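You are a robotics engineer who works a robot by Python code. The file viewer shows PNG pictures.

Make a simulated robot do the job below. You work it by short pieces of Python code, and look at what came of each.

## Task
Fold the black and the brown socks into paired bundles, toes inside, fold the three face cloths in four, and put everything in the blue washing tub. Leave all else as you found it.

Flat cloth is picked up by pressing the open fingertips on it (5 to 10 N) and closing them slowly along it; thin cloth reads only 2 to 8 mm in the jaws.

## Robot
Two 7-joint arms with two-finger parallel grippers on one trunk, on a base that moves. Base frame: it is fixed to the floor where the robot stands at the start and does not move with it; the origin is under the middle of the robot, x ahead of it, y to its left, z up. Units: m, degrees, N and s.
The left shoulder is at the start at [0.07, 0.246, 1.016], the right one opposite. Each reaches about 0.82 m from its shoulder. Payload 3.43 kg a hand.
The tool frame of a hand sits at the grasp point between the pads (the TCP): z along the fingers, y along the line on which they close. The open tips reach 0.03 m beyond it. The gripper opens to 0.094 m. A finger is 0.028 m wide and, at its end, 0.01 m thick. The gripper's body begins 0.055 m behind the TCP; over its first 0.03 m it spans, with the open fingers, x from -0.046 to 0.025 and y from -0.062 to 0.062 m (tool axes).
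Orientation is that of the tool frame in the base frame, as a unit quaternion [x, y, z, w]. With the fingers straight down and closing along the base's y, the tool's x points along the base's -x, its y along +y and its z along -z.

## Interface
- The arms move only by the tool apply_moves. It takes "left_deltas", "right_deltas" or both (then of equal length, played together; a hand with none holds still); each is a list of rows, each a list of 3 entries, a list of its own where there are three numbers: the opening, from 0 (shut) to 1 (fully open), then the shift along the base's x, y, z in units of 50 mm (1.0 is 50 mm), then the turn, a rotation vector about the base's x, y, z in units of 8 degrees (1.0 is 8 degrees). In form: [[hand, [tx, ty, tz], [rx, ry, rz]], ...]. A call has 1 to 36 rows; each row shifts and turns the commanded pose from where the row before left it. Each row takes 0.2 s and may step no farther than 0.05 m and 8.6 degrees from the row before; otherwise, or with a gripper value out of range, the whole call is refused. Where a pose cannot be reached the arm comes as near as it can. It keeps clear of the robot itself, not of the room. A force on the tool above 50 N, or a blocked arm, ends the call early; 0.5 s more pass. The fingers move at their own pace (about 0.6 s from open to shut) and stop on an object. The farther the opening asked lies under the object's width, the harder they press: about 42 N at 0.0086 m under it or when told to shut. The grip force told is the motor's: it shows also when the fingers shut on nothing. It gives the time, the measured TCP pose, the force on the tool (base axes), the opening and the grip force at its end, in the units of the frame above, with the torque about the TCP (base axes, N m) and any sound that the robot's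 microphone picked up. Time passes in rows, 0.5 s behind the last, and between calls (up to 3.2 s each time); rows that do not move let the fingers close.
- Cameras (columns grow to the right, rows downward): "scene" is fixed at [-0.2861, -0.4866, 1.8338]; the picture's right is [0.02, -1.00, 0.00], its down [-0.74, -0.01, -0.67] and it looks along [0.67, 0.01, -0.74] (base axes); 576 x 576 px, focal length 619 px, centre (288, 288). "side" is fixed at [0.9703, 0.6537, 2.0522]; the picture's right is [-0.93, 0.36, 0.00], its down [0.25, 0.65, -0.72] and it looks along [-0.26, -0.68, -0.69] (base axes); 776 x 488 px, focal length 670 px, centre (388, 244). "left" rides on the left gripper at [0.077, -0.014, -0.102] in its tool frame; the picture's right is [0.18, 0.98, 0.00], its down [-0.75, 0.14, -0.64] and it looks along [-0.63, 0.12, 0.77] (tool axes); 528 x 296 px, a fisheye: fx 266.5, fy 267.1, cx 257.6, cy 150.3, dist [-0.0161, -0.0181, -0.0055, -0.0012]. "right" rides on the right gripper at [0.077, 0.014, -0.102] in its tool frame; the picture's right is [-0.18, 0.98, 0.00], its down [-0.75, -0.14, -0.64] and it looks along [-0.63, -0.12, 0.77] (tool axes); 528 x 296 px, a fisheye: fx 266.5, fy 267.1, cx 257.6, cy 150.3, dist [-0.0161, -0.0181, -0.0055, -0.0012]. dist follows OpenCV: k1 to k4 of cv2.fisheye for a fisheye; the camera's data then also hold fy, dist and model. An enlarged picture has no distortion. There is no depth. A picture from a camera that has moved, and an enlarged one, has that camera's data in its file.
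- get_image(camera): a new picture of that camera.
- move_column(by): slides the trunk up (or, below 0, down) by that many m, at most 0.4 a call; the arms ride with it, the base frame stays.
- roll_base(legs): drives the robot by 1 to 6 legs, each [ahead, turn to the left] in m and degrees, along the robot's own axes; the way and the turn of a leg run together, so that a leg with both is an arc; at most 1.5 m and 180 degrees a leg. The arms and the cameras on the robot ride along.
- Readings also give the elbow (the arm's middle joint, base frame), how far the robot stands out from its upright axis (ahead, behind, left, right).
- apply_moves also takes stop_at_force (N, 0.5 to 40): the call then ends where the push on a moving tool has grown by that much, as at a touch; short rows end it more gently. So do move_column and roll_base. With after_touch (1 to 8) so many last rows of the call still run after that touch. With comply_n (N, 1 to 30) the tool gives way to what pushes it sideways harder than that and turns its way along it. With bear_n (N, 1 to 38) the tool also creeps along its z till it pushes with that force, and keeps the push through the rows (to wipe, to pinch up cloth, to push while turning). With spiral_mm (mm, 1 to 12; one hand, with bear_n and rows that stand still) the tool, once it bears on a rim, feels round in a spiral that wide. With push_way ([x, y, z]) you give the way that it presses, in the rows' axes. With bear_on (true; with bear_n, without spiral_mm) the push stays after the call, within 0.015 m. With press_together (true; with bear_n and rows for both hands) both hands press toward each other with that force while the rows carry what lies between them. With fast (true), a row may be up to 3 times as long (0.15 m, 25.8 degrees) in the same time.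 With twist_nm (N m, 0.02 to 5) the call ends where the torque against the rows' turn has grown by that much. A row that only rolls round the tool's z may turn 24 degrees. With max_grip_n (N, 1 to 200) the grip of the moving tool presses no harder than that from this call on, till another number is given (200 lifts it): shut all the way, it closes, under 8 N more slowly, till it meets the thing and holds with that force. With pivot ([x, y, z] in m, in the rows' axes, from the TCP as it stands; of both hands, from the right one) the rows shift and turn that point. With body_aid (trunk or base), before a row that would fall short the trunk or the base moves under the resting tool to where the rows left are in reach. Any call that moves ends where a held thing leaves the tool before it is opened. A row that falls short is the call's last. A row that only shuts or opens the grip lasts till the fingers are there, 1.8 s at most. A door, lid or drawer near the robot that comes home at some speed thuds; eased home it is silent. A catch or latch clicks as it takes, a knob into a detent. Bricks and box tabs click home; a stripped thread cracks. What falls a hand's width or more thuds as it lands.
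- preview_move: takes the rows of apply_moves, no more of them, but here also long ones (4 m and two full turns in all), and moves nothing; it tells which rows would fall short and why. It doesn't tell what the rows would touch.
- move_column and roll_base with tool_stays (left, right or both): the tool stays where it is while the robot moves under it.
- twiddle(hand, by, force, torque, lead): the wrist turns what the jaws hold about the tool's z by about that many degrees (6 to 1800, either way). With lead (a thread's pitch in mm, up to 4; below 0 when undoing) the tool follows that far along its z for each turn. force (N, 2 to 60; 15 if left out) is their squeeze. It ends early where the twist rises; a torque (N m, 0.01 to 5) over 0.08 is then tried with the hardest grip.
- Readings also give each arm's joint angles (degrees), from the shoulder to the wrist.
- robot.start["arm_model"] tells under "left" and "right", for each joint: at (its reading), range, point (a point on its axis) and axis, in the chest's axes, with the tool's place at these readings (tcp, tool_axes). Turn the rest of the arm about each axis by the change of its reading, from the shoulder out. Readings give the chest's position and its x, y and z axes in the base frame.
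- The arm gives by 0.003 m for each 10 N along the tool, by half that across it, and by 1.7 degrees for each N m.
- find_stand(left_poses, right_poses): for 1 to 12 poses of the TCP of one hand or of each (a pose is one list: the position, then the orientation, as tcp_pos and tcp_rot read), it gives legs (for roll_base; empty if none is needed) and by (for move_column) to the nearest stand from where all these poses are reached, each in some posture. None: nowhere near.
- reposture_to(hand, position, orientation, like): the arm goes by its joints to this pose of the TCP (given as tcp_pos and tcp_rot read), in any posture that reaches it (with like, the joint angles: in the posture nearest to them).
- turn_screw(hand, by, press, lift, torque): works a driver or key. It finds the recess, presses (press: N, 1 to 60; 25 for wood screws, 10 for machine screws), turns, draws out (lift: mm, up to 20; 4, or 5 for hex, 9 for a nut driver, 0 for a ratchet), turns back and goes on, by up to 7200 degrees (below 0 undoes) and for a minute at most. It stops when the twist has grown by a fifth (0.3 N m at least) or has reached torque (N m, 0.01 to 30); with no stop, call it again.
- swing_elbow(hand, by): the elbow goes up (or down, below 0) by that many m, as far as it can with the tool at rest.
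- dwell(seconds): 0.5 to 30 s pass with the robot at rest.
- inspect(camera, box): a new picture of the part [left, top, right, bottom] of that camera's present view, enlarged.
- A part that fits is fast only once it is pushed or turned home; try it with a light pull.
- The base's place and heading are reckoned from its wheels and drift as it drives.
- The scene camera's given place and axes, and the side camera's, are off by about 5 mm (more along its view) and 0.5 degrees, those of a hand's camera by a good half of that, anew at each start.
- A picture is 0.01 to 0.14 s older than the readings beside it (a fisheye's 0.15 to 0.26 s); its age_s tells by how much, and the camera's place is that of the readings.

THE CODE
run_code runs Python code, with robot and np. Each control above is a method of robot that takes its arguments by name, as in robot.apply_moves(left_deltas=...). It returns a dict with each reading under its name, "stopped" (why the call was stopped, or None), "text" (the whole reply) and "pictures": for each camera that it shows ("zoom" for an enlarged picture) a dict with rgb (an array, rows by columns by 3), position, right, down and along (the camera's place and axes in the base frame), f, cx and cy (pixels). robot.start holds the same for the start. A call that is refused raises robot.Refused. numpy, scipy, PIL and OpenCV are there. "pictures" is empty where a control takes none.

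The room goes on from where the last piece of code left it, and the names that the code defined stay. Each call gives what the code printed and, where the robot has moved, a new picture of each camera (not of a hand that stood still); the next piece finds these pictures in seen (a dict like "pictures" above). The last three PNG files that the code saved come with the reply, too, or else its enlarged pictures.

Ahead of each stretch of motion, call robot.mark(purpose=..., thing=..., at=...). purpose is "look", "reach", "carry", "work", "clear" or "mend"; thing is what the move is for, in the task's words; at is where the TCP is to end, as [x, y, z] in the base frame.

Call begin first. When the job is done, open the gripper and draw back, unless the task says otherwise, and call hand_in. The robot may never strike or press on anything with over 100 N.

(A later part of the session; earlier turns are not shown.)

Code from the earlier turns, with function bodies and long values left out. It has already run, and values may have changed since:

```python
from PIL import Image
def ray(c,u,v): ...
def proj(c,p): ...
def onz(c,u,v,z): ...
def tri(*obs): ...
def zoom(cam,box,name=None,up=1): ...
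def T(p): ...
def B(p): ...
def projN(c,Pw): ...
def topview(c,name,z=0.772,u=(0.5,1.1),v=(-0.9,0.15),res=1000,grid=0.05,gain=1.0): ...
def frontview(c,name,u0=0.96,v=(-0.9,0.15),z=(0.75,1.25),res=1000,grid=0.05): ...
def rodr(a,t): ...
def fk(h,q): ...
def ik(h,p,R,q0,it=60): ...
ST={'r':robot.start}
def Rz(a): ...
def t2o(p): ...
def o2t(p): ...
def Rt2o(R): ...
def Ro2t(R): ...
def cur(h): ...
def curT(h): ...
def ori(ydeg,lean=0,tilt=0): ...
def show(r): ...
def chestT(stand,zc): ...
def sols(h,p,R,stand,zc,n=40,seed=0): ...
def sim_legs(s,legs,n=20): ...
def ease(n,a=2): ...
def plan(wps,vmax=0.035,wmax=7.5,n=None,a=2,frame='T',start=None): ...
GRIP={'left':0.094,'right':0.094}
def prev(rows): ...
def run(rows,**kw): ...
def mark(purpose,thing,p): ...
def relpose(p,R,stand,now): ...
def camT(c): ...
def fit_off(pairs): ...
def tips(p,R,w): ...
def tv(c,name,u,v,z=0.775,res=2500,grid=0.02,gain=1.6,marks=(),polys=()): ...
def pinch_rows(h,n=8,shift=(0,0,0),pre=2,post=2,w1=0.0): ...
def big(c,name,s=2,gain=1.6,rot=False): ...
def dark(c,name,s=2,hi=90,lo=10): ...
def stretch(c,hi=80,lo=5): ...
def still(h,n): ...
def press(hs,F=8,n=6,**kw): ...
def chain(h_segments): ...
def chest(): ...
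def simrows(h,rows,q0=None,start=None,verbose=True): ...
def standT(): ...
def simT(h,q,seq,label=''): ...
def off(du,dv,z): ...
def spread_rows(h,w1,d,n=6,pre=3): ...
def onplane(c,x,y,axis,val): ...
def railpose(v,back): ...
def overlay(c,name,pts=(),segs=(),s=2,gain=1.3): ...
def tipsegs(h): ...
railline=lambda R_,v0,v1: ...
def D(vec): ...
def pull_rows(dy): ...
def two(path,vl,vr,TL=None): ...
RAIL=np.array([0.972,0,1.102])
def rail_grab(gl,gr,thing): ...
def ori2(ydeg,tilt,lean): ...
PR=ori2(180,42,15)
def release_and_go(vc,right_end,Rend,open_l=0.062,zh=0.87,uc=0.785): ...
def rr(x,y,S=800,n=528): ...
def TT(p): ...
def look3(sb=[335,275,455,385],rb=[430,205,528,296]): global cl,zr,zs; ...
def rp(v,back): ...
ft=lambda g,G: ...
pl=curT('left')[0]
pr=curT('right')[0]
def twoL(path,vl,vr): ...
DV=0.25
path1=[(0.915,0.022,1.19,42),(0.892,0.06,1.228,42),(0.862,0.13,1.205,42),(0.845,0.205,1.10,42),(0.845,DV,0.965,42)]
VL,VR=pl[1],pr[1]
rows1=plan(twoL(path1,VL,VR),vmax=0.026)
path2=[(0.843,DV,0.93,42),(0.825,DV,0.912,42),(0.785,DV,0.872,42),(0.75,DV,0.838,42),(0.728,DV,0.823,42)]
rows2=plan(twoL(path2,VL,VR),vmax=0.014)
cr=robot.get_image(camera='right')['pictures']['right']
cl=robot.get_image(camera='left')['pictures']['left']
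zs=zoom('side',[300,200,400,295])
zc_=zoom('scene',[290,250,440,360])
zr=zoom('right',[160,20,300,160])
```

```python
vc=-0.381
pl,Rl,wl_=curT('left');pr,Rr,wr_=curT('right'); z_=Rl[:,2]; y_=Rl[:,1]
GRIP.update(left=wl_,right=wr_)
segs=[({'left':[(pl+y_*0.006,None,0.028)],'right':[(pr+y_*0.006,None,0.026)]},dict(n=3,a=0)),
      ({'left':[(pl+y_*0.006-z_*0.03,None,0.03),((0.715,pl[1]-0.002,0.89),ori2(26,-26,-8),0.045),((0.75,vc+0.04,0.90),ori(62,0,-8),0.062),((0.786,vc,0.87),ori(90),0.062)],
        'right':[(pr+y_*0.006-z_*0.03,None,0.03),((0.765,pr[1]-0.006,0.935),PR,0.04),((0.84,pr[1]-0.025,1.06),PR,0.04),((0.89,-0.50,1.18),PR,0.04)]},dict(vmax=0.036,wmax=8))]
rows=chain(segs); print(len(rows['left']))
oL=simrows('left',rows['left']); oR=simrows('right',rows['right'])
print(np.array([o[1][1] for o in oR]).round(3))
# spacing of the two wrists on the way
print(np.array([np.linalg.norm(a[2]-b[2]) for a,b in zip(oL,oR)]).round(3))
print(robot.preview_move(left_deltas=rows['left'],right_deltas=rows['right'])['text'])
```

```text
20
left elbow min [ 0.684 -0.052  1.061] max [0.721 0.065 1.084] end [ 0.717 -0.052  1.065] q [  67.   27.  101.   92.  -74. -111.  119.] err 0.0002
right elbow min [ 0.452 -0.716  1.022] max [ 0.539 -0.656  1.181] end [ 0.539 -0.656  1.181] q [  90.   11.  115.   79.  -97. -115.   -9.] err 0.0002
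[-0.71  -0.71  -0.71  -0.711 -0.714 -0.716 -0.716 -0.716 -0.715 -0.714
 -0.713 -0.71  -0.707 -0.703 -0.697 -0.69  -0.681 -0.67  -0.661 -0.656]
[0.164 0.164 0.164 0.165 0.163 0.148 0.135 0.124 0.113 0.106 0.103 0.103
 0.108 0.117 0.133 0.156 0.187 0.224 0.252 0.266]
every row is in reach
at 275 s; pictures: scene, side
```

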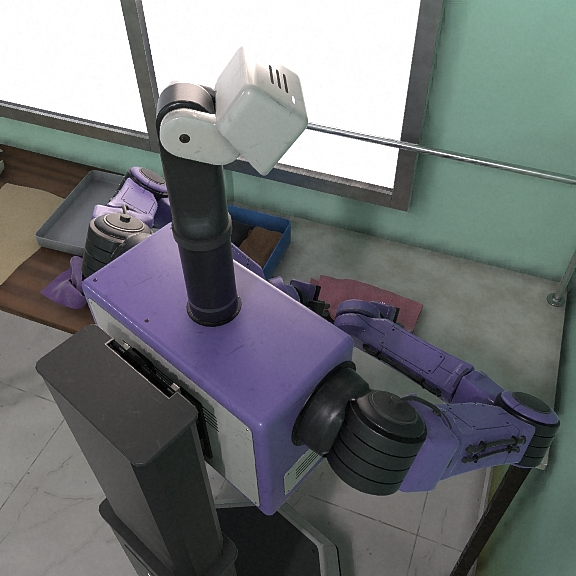

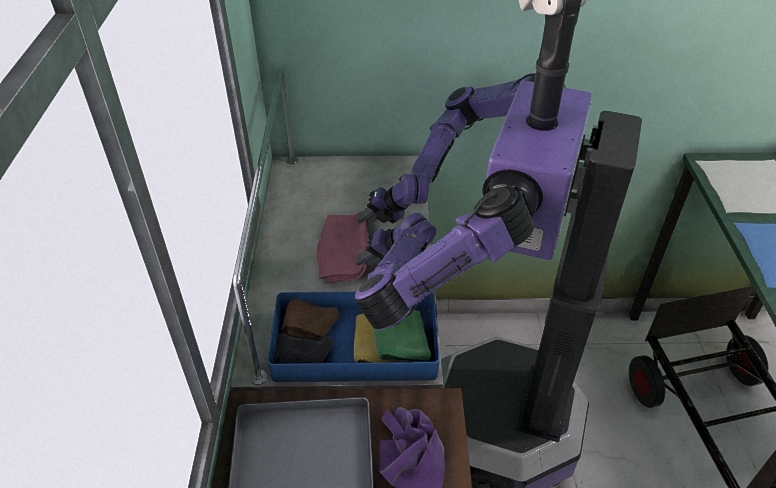

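```python
segs=[({'left':[(pl+y_*0.006,None,0.028)],'right':[(pr+y_*0.006,None,0.026)]},dict(n=3,a=0)),
      ({'left':[(pl+y_*0.006-z_*0.03,None,0.03),((0.712,pl[1]+0.012,0.885),ori2(20,-32,-14),0.042),((0.745,vc+0.062,0.905),ori2(56,-14,-5),0.06),((0.786,vc,0.87),ori(90),0.062)],
        'right':[(pr+y_*0.006-z_*0.03,None,0.03),((0.78,pr[1]-0.012,0.955),ori2(180,42,9),0.04),((0.855,pr[1]-0.028,1.09),ori2(180,42,11),0.04),((0.89,-0.50,1.18),PR,0.04)]},dict(vmax=0.038,wmax=8))]
rows=chain(segs); print(len(rows['left']))
oL=simrows('left',rows['left']); oR=simrows('right',rows['right'])
print(np.array([o[1][1] for o in oR]).round(3))
def segdist(a0,a1,b0,b1):
    A=a0+np.linspace(0,1,25)[:,None]*(a1-a0);B_=b0+np.linspace(0,1,25)[:,None]*(b1-b0); return np.linalg.norm(A[:,None]-B_[None],axis=2).min()
print(np.array([segdist(a[1],a[2],b[1],b[2]) for a,b in zip(oL,oR)]).round(3))
print(robot.preview_move(left_deltas=rows['left'],right_deltas=rows['right'])['text'])
```

```text
20
left elbow min [ 0.684 -0.053  1.061] max [0.72  0.066 1.086] end [ 0.716 -0.053  1.061] q [  66.   27.  102.   92.  -75. -112.  119.] err 0.0001
right elbow min [ 0.452 -0.729  1.022] max [ 0.536 -0.66   1.191] end [ 0.536 -0.66   1.191] q [  93.   12.  111.   79.  -95. -113.   -9.] err 0.0002
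[-0.71  -0.71  -0.71  -0.712 -0.715 -0.722 -0.726 -0.729 -0.727 -0.723
 -0.718 -0.712 -0.706 -0.699 -0.692 -0.684 -0.676 -0.668 -0.663 -0.66 ]
[0.164 0.164 0.164 0.164 0.164 0.165 0.172 0.181 0.183 0.181 0.178 0.176
 0.176 0.18  0.19  0.205 0.222 0.242 0.256 0.263]
every row is in reach
at 275 s; pictures: scene, side
```

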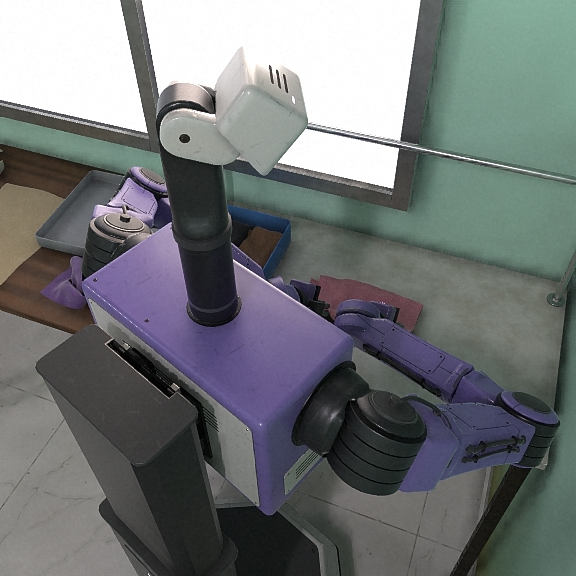

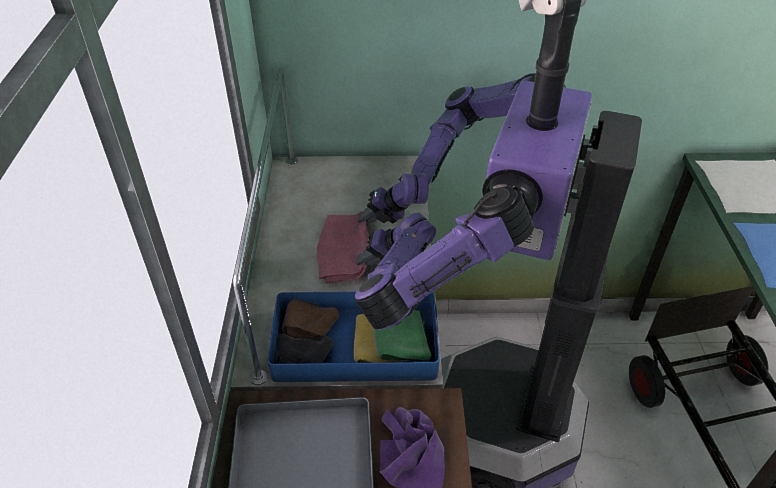

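```python
segs=[({'left':[(pl+y_*0.006,None,0.028)],'right':[(pr+y_*0.006,None,0.026)]},dict(n=3,a=0)),
      ({'left':[(pl+y_*0.006-z_*0.03,None,0.03),((0.712,pl[1]+0.012,0.885),ori2(20,-32,-14),0.042),((0.745,vc+0.062,0.905),ori2(56,-14,-5),0.06),((0.786,vc,0.87),ori(90),0.062)],
        'right':[(pr+y_*0.006-z_*0.03,None,0.03),((0.785,pr[1]-0.006,0.955),ori2(180,42,13),0.04),((0.858,pr[1]-0.026,1.09),ori2(180,42,13),0.04),((0.89,-0.50,1.18),PR,0.04)]},dict(vmax=0.038,wmax=8))]
rows=chain(segs)
oL=simrows('left',rows['left']); oR=simrows('right',rows['right'])
dmin=min(segdist(a[1],a[2],b[1],b[2]) for a,b in zip(oL,oR)); emin=min(o[1][1] for o in oR); print(dmin,emin)
assert dmin>0.15 and emin>-0.723
mark('reach','pink face cloth',(0.786,vc,0.817))
r=run(rows,max_grip_n=200)
cl=robot.get_image(camera='left')['pictures']['left']
tp=[t for t in tips(np.array([0.786,vc,0.817]),ori(90),0.062)]
tv(cl,'a.png',(0.68,0.92),(-0.56,-0.22),z=0.789,res=3000,polys=tp)
zs=zoom('side',[295,195,400,295]); tv(zs,'b.png',(0.68,0.92),(-0.56,-0.22),z=0.780,res=3000,polys=tp)
big(cl,'c.png',2)
```

```text
left elbow min [ 0.684 -0.053  1.061] max [0.72  0.066 1.086] end [ 0.716 -0.053  1.061] q [  66.   27.  102.   92.  -75. -112.  119.] err 0.0001
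right elbow min [ 0.452 -0.717  1.022] max [ 0.538 -0.657  1.184] end [ 0.538 -0.657  1.184] q [  91.   12.  114.   79.  -96. -115.   -9.] err 0.0002
0.15894215975029816 -0.7167751802953907
  > left joints allow a turn about the tool's z of: [290.0, -50.0]
  > right joints allow a turn about the tool's z of: [190.0, -160.0]
left p [ 0.7862 -0.3818  0.8693] z [-0.  0. -1.] y [0. 1. 0.] w 0.0626 F [-0.4  0.   1.1] g 0.1 elb [ 0.714 -0.054  1.059] q [65.2, 26.5, 103.0, 91.7, -75.0, -112.5, 118.8]
right p [ 0.8897 -0.4998  1.1798] z [ 0.65 -0.26 -0.72] y [-0.74  0.01 -0.67] w 0.0406 F [-0.3  1.  -1.4] g 0.1 elb [ 0.537 -0.659  1.183] q [90.6, 11.6, 114.0, 79.9, -96.7, -114.6, -8.7]
at 280 s; pictures: scene, right, left, side, a.png, b.png, c.png
```

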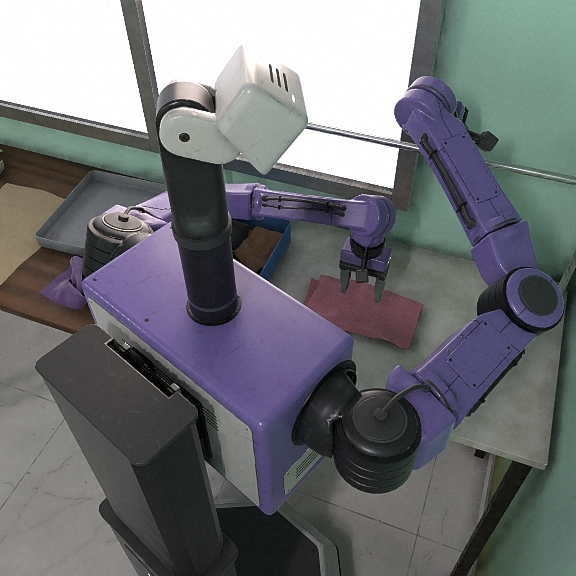

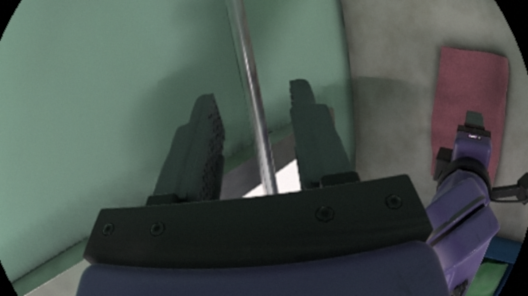

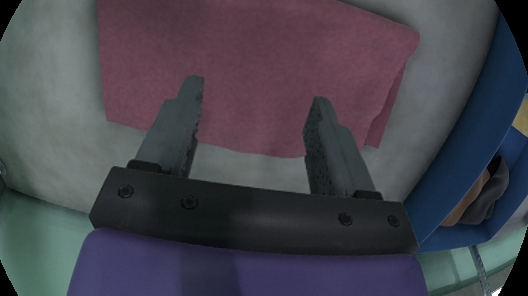

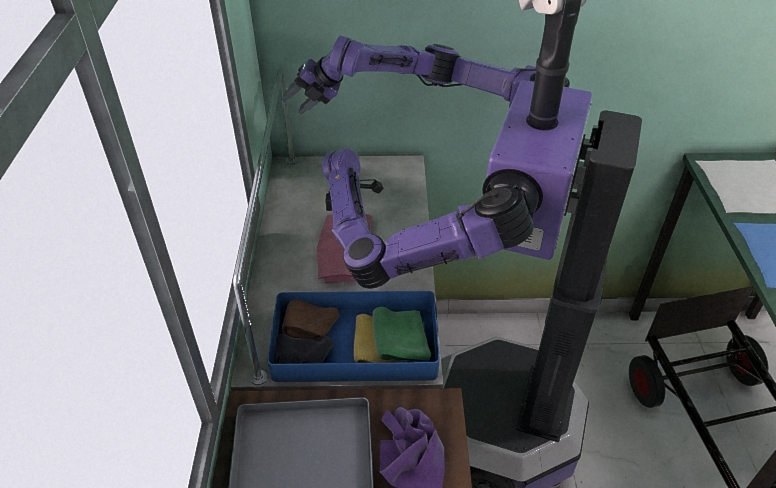

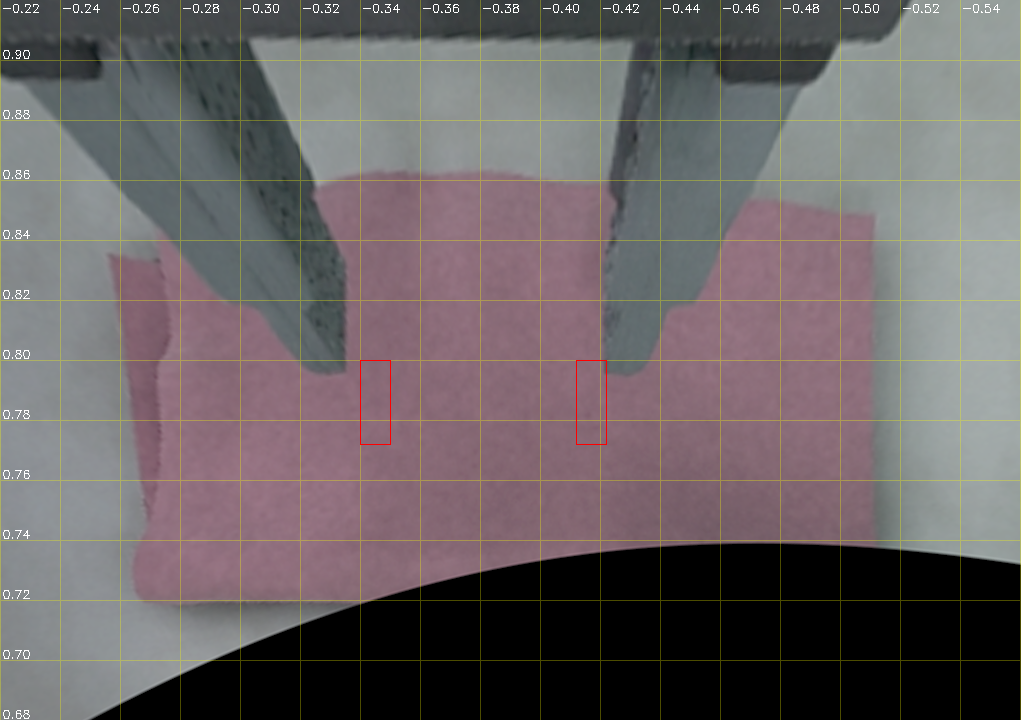

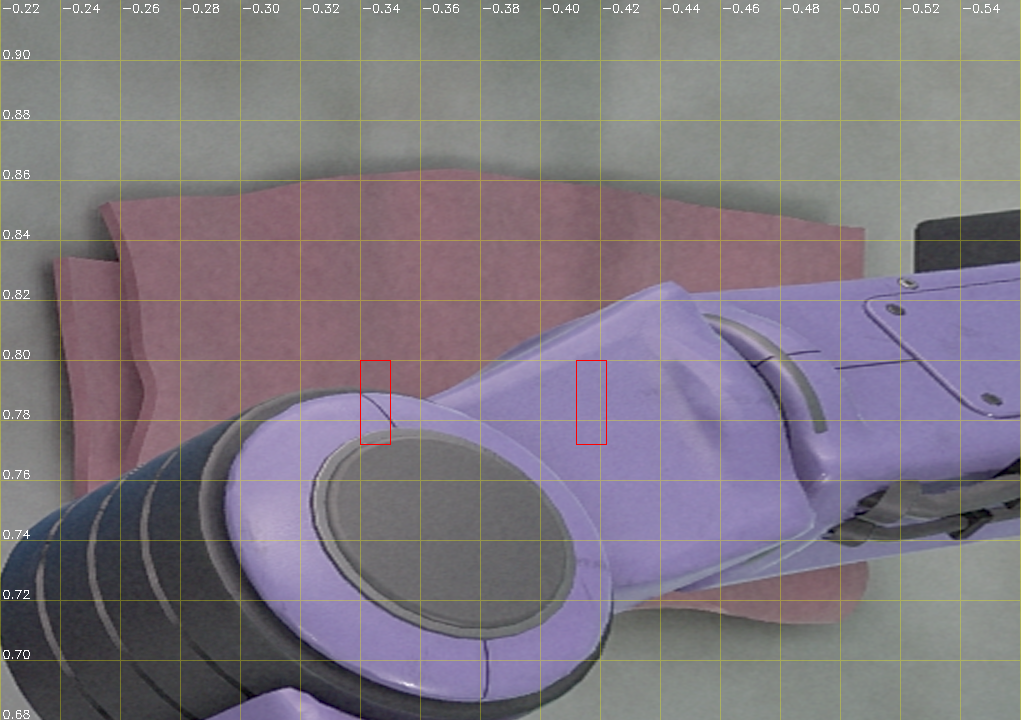

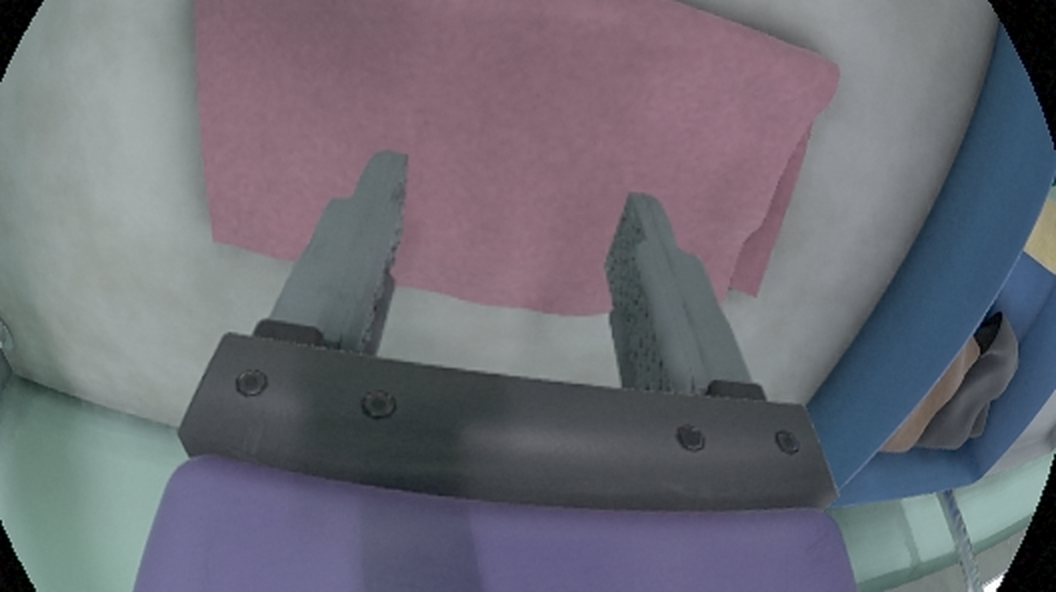

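```python
zr=zoom('right',[410,25,528,143]); Image.fromarray((255*(zr['rgb']/255.)**(1/1.6)).astype(np.uint8)).resize((900,900),Image.LANCZOS).save('a.png')
zc_=zoom('scene',[290,250,440,360]); tv(zc_,'b.png',(0.68,0.92),(-0.56,-0.22),z=0.780,res=3000)
```

```text
at 280 s; pictures: a.png, b.png
```

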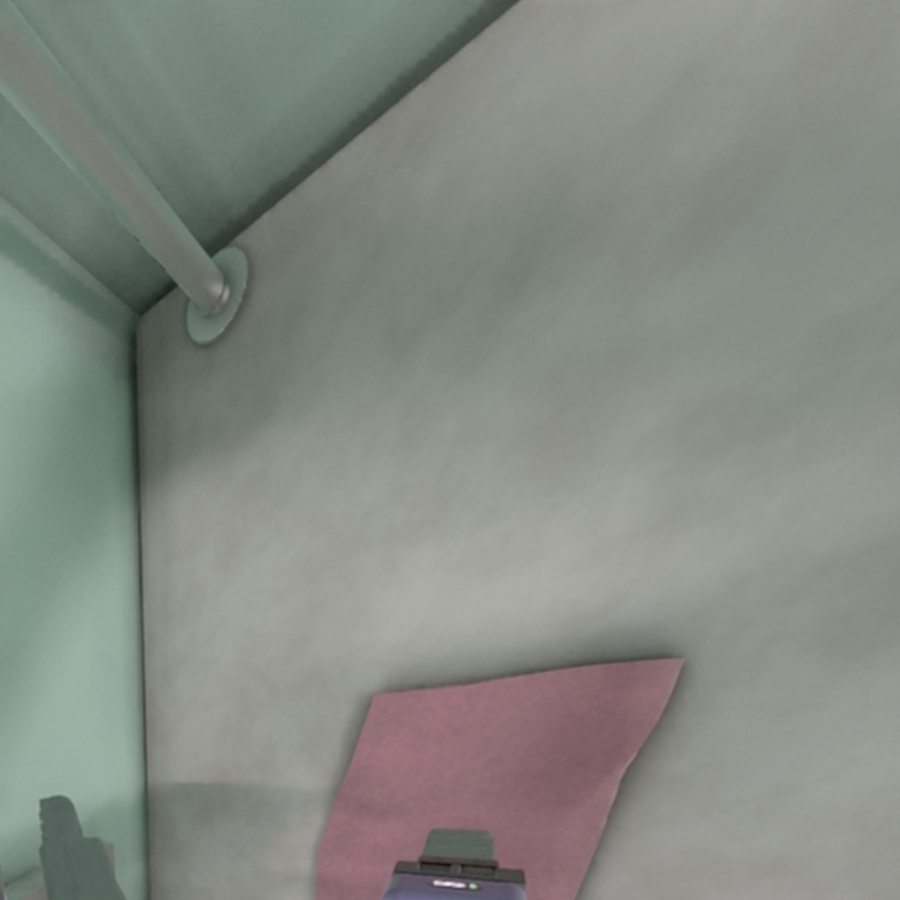

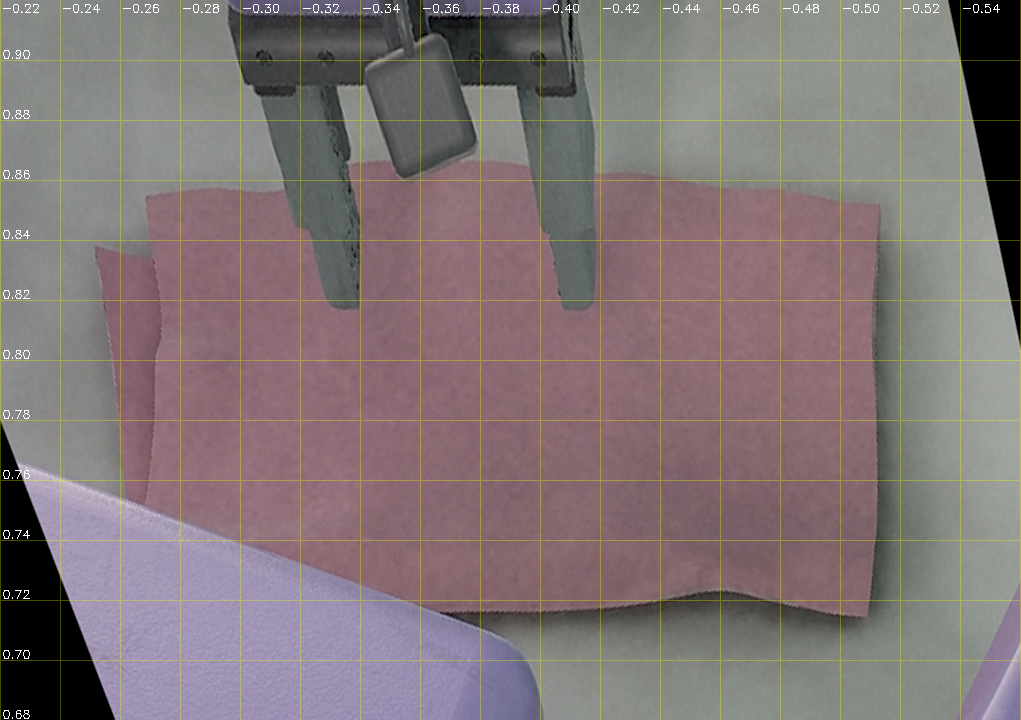

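```python
vc=-0.389; uc=0.785
mark('reach','pink face cloth',(uc,vc,0.817))
r=run(plan({'left':[((uc,vc,0.84),ori(90),0.062),((uc,vc,0.824),ori(90),0.062)]},vmax=0.016))
mark('work','pink face cloth',(uc,vc,0.815))
r=press(['left'],F=8,n=7)
r=run({'left':pinch_rows('left',n=9,pre=0,post=3)},bear_n=8,push_way=[0,0,-1])
cl=robot.get_image(camera='left')['pictures']['left']; big(cl,'a.png',2)
zc_=zoom('scene',[290,250,440,360],'b.png')
zr=zoom('right',[410,60,528,178]); Image.fromarray((255*(zr['rgb']/255.)**(1/1.6)).astype(np.uint8)).resize((800,800),Image.LANCZOS).save('c.png')
```

```text
> left joints allow a turn about the tool's z of: [280.0, -60.0]
left p [ 0.7849 -0.3888  0.8239] z [ 0.  0. -1.] y [0. 1. 0.] w 0.0626 F [-0.4 -0.3  0.7] g 0.0 elb [ 0.705 -0.063  1.037] q [61.0, 24.2, 102.1, 87.6, -82.1, -107.1, 114.8]
right p [ 0.8898 -0.4999  1.1797] z [ 0.65 -0.26 -0.72] y [-0.74  0.01 -0.67] w 0.0406 F [-0.4  0.9 -1.2] g 0.1 elb [ 0.538 -0.657  1.182] q [90.8, 11.6, 114.1, 79.7, -96.6, -114.7, -8.7]
  > left joints allow a turn about the tool's z of: [280.0, -60.0]
left p [ 0.7851 -0.3889  0.8173] z [ 0.  0. -1.] y [0. 1. 0.] w 0.0619 F [-0.6  0.1  7.5] g 0.0 elb [ 0.705 -0.065  1.035] q [60.7, 23.9, 101.6, 86.8, -83.1, -105.9, 114.1]
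right p [ 0.8892 -0.4996  1.18  ] z [ 0.65 -0.26 -0.72] y [-0.74  0.01 -0.67] w 0.0406 F [-0.4  0.8 -0.9] g 0.0 elb [ 0.538 -0.658  1.182] q [90.8, 11.6, 114.1, 79.7, -96.6, -114.7, -8.7]
  > left joints allow a turn about the tool's z of: [280.0, -60.0]
left p [ 0.7847 -0.389   0.818 ] z [ 0. -0. -1.] y [-0.  1. -0.] w 0.0095 F [-0.5 -0.1  8.2] g 42.0 elb [ 0.705 -0.064  1.036] q [60.9, 24.0, 101.2, 87.0, -83.0, -105.7, 114.4]
right p [ 0.8889 -0.4996  1.1802] z [ 0.65 -0.26 -0.72] y [-0.74  0.01 -0.67] w 0.0406 F [-0.4  0.5 -1.4] g 0.1 elb [ 0.538 -0.657  1.182] q [90.8, 11.6, 114.1, 79.7, -96.6, -114.7, -8.7]
at 287 s; pictures: scene, left, side, a.png, b.png, c.png
```

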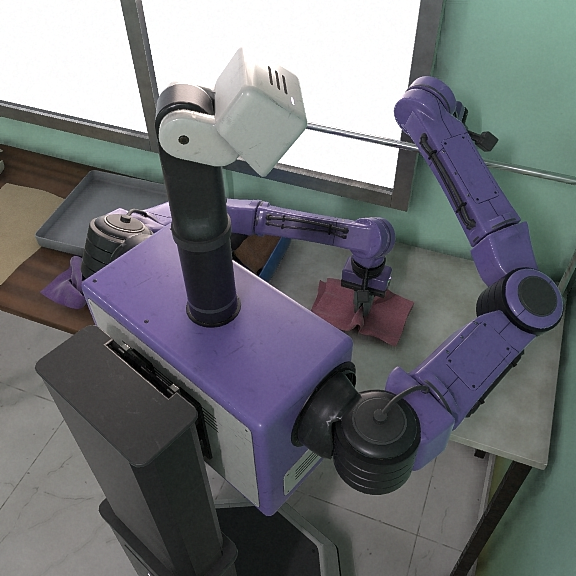

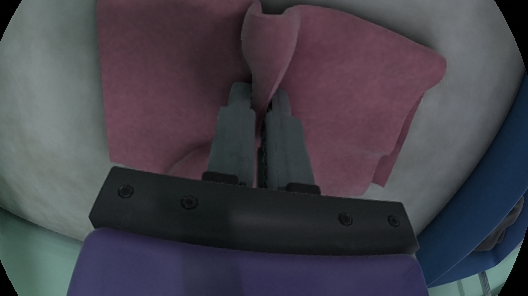

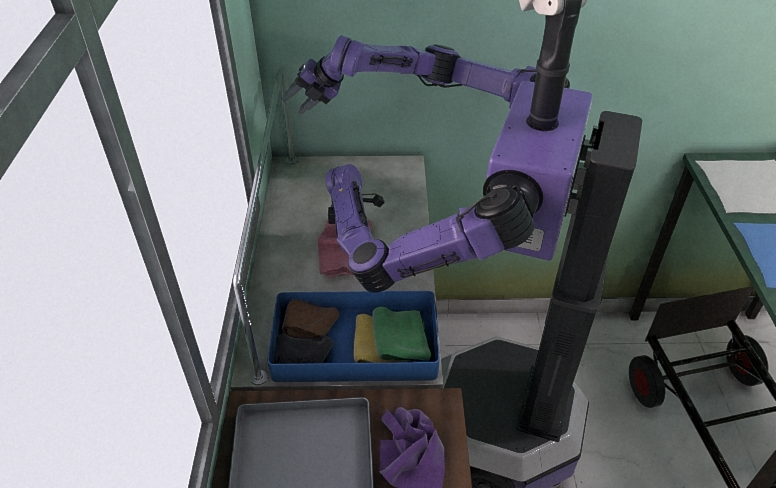

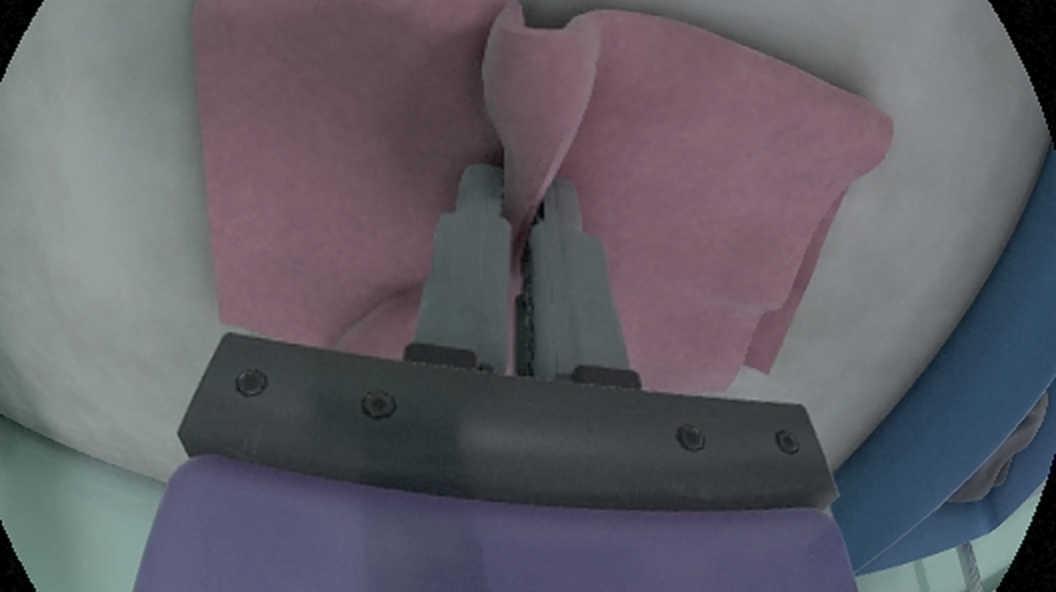

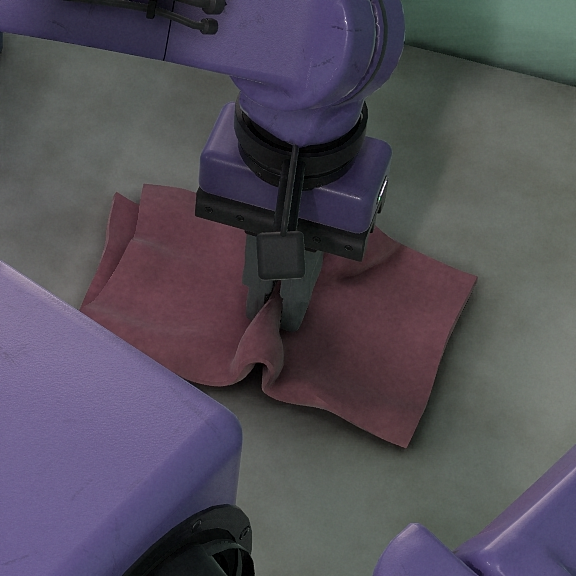

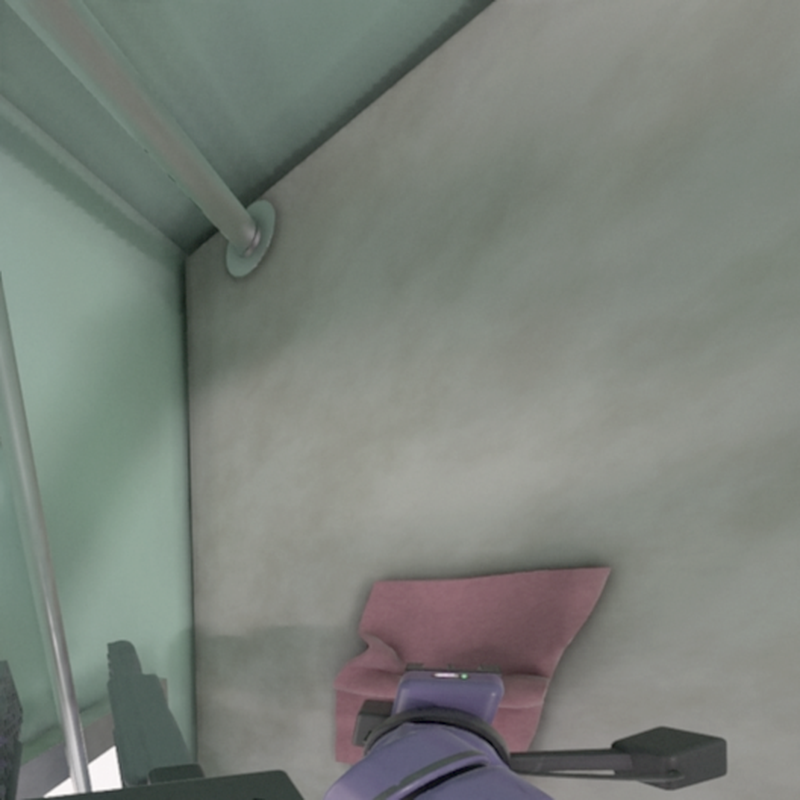

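```python
p=curT('left')[0]
wp=[((p[0],p[1],0.875),ori(90),0),((p[0]-0.003,p[1]+0.008,0.945),ori(84),0),((0.765,-0.28,0.995),ori(56),0),((0.725,-0.13,1.0),ori(20,0,6),0),((0.70,-0.046,0.985),ori(0,0,14),0)]
rows=plan({'left':wp},vmax=0.024,wmax=6)
print(len(rows['left'])); oL=simrows('left',rows['left'])
print(np.array([o[0][5] for o in oL]).round(0))
mark('carry','pink face cloth',(0.835,-0.046,0.85))
r=run(rows)
def look4(sb=[290,255,440,385],rb=[440,215,528,296]):
    global cl,zs,zr
    cl=robot.get_image(camera='left')['pictures']['left']; big(cl,'a.png',2)
    zs=zoom('side',sb); Image.fromarray((255*(zs['rgb']/255.)**(1/1.4)).astype(np.uint8)).save('b.png')
    zr=zoom('right',rb); Image.fromarray((255*(zr['rgb']/255.)**(1/1.5)).astype(np.uint8)).rotate(180).resize((800,800),Image.LANCZOS).save('c.png')
look4()
```

```text
23
left elbow min [ 0.53  -0.063  1.04 ] max [0.727 0.21  1.197] end [0.53  0.21  1.197] q [  53.  100.  126.  134.  -37. -114.    2.] err 0.0002
[-107. -109. -111. -114. -117. -120. -122. -124. -126. -127. -129. -129.
 -129. -128. -128. -126. -124. -121. -119. -117. -115. -114. -114.]
  > left joints allow a turn about the tool's z of: [180.0, -170.0]
left p [ 0.6998 -0.0456  0.982 ] z [-0.24  0.   -0.97] y [ 0.97  0.   -0.24] w 0.008 F [-0.  -0.4  1. ] g 39.0 elb [0.53  0.211 1.188] q [62.3, 99.8, 116.4, 134.0, -37.8, -115.5, 3.6]
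right p [ 0.8897 -0.4998  1.1798] z [ 0.65 -0.26 -0.72] y [-0.74  0.01 -0.67] w 0.0406 F [-0.1  0.9 -0.8] g 0.0 elb [ 0.538 -0.657  1.182] q [90.8, 11.6, 114.1, 79.7, -96.6, -114.7, -8.7]
at 293 s; pictures: scene, left, side, a.png, b.png, c.png
```

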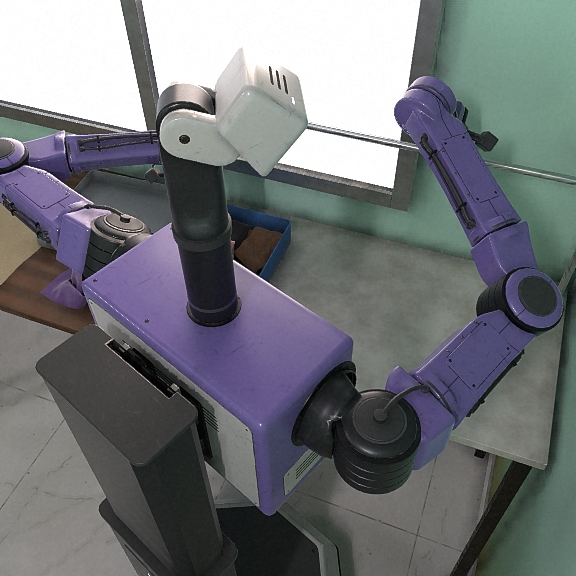

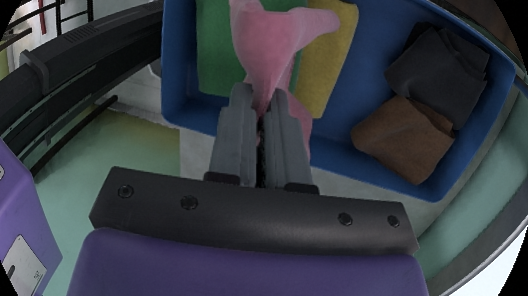

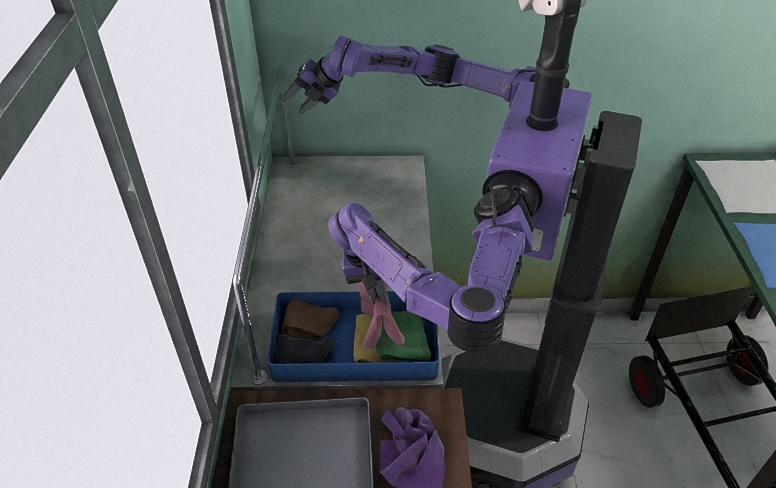

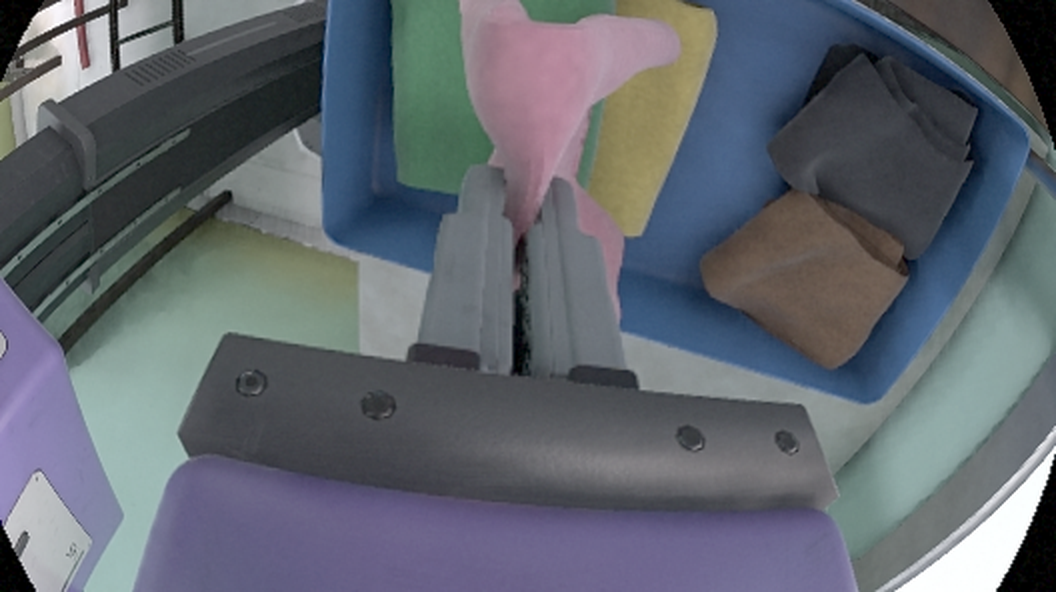

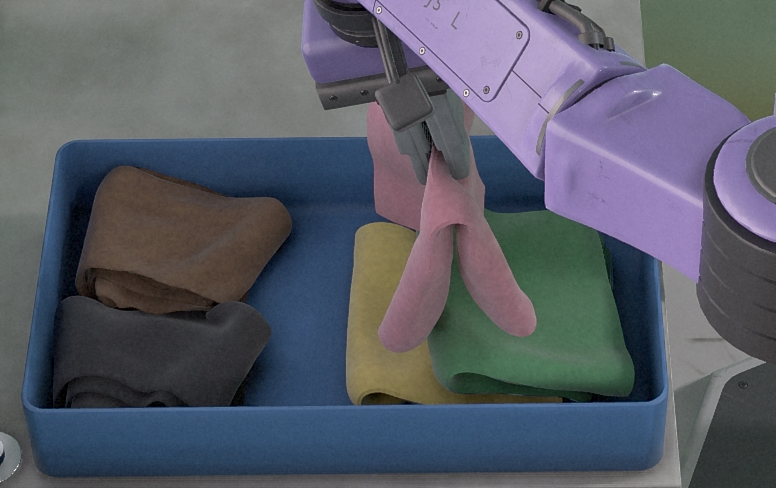

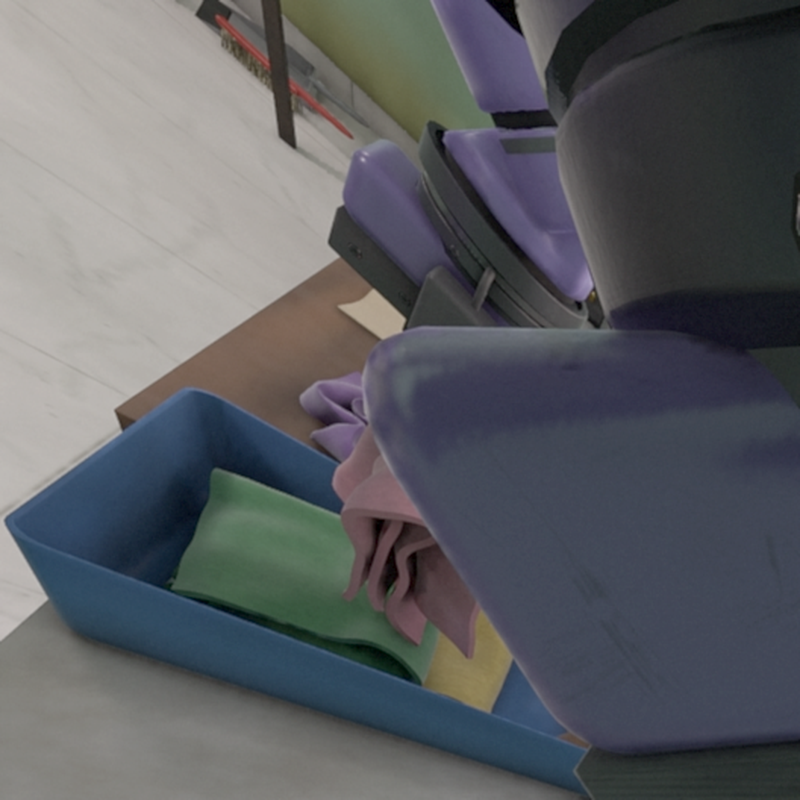

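```python
clT=camT(cl); zrT=camT(zr)
print('lead L',[ (TT(p),e) for p,e in [tri((clT,679/2,45/2),(zs,386,342))]])
print('lead R',[ (TT(p),e) for p,e in [tri((zrT,*rr(471,657)),(zs,376,214))]])
print('green hem R',[ (TT(p),e) for p,e in [tri((clT,398/2,183/2),(zrT,*rr(173,592)))]])
print('yellow far R',[ (TT(p),e) for p,e in [tri((clT,641/2,233/2),(zrT,*rr(491,708)))]])
print('brown tip',[ (TT(p),e) for p,e in [tri((clT,702/2,268/2),(zs,291,215))]])
print('black tip',[ (TT(p),e) for p,e in [tri((clT,768/2,148/2),(zs,270,335))]])
tv(zs,'a.png',(0.55,0.96),(-0.2,0.1),z=0.80,res=2200)
tv(cl,'b.png',(0.55,0.96),(-0.2,0.1),z=0.81,res=2200)
```

```text
lead L [(array([ 0.731 , -0.0031,  0.8206]), [0.0035, 0.0035])]
lead R [(array([ 0.7366, -0.0892,  0.8388]), [0.0021, 0.0021])]
green hem R [(array([ 0.6026, -0.1244,  0.8173]), [0.0014, 0.0014])]
yellow far R [(array([ 0.7531, -0.1142,  0.8116]), [0.0047, 0.0047])]
brown tip [(array([ 0.7947, -0.1346,  0.7894]), [0.0031, 0.0031])]
black tip [(array([ 0.8066, -0.0492,  0.772 ]), [0.0039, 0.0039])]
at 293 s; pictures: a.png, b.png
```

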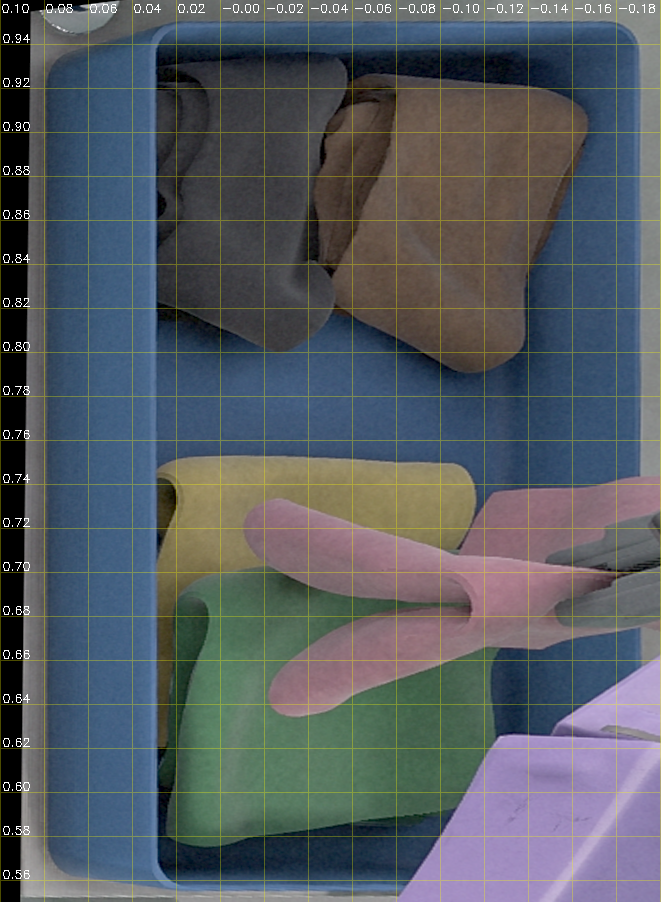

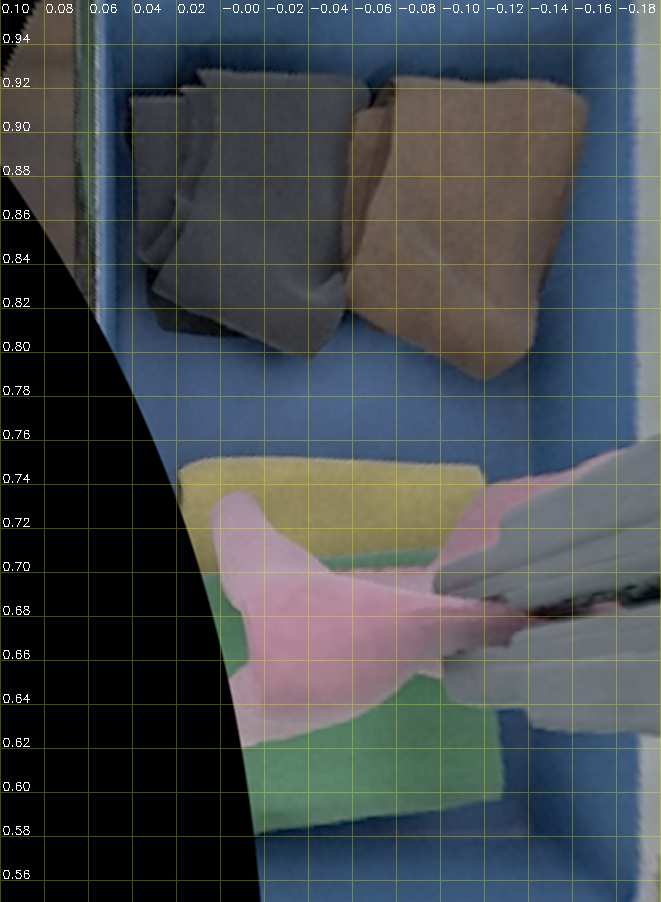

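```python
def jointsT(h,q=None):
    c,Rc=chest(); pts=fk(h,np.array(ST['r'][h+'_joint angles'] if q is None else q,float))[2]
    return np.array([o2t(Rc@x+c) for x in pts])
J=jointsT('left'); print(J.round(3)); JR=jointsT('right'); print(JR.round(3))
def circ(c,p,rad):
    d=T(np.array(c['position']))-p; d/=np.linalg.norm(d); a=np.cross(d,[0,0,1.]); a/=np.linalg.norm(a); b=np.cross(d,a)
    return np.array([p+rad*(np.cos(t)*a+np.sin(t)*b) for t in np.linspace(0,2*np.pi,40)])
z1=zoom('side',[300,180,420,320]); overlay(z1,'a.png',pts=[J[5],J[6]],segs=[circ(z1,J[5],0.04),circ(z1,J[5],0.06)],s=1)
z2=zoom('scene',[370,50,510,190]); overlay(z2,'b.png',pts=[JR[5],JR[6]],segs=[circ(z2,JR[5],0.04),circ(z2,JR[5],0.06)],s=1)
z3=zoom('side',[275,20,395,125]); overlay(z3,'c.png',pts=[JR[5],JR[6]],segs=[circ(z3,JR[5],0.04),circ(z3,JR[5],0.06)],s=1)
```

```text
[[ 0.421 -0.131  1.165]
 [ 0.445 -0.066  1.165]
 [ 0.461  0.019  1.172]
 [ 0.53   0.211  1.188]
 [ 0.615  0.14   1.182]
 [ 0.745 -0.046  1.167]
 [ 0.732 -0.046  1.113]]
[[ 0.3   -0.465  1.166]
 [ 0.277 -0.53   1.166]
 [ 0.351 -0.575  1.167]
 [ 0.538 -0.658  1.182]
 [ 0.626 -0.605  1.224]
 [ 0.766 -0.451  1.316]
 [ 0.802 -0.466  1.277]]
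at 293 s; pictures: a.png, b.png, c.png
```

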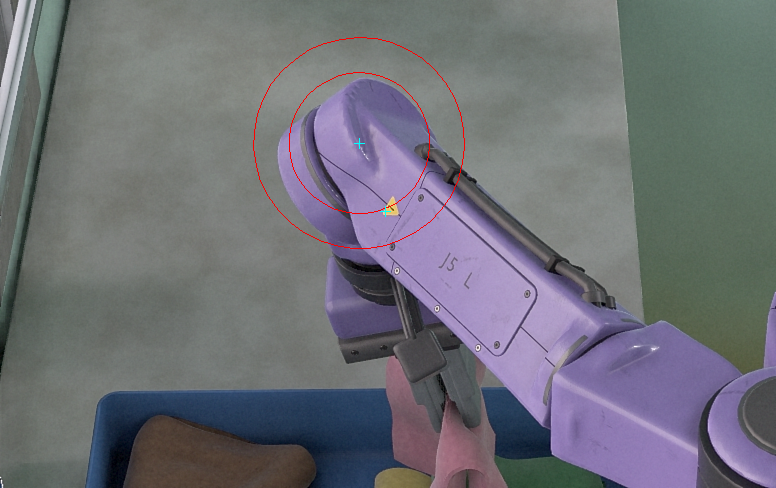

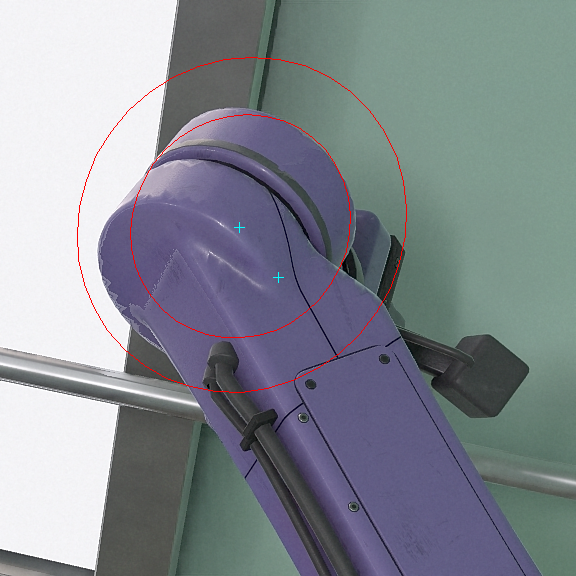

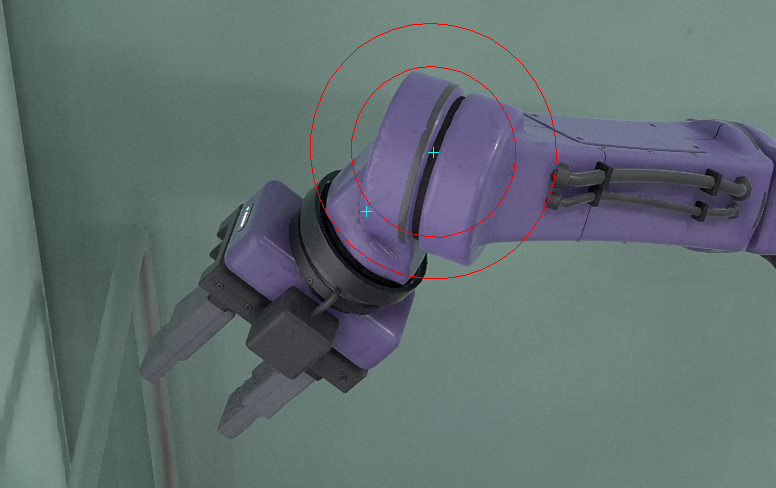

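```python
vp=-0.046
def tipwp(u_,z_,t,w=0): 
    R=ori(0,0,t); return (np.array([u_,vp,z_])-0.03*R[:,2],R,w)
def raild(o): return np.array([np.hypot(x[2][0]-RAIL[0],x[2][2]-RAIL[2]) for x in o])
wp=[tipwp(0.681,0.934,21),tipwp(0.716,0.930,26),tipwp(0.764,0.918,26),tipwp(0.790,0.898,24)]
rows=plan({'left':wp},vmax=0.012,wmax=3)
o=simrows('left',rows['left']); print(len(o),raild(o).round(3))
assert raild(o).min()>0.08
mark('carry','pink face cloth',tipwp(0.815,0.838,28)[0])
r=run(rows)
look4(sb=[270,255,430,385])
```

```text
left elbow min [0.531 0.164 1.127] max [0.619 0.211 1.187] end [0.619 0.164 1.127] q [  58.   77.  115.  102.  -35. -129.    2.] err 0.0002
15 [0.234 0.23  0.221 0.212 0.197 0.177 0.16  0.148 0.137 0.125 0.115 0.106
 0.099 0.095 0.093]
  > left joints allow a turn about the tool's z of: [180.0, -170.0]
left p [ 0.803  -0.0466  0.9249] z [-0.41  0.   -0.91] y [ 0.91 -0.   -0.41] w 0.008 F [-0.2  0.2  1.1] g 39.6 elb [0.62  0.162 1.127] q [58.3, 76.4, 115.3, 101.6, -34.4, -129.8, 1.8]
right p [ 0.8897 -0.4996  1.1797] z [ 0.65 -0.26 -0.72] y [-0.74  0.01 -0.67] w 0.0406 F [-0.   0.6 -1. ] g 0.1 elb [ 0.538 -0.657  1.182] q [90.8, 11.6, 114.1, 79.7, -96.6, -114.7, -8.7]
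at 297 s; pictures: scene, left, side, a.png, b.png, c.png
```

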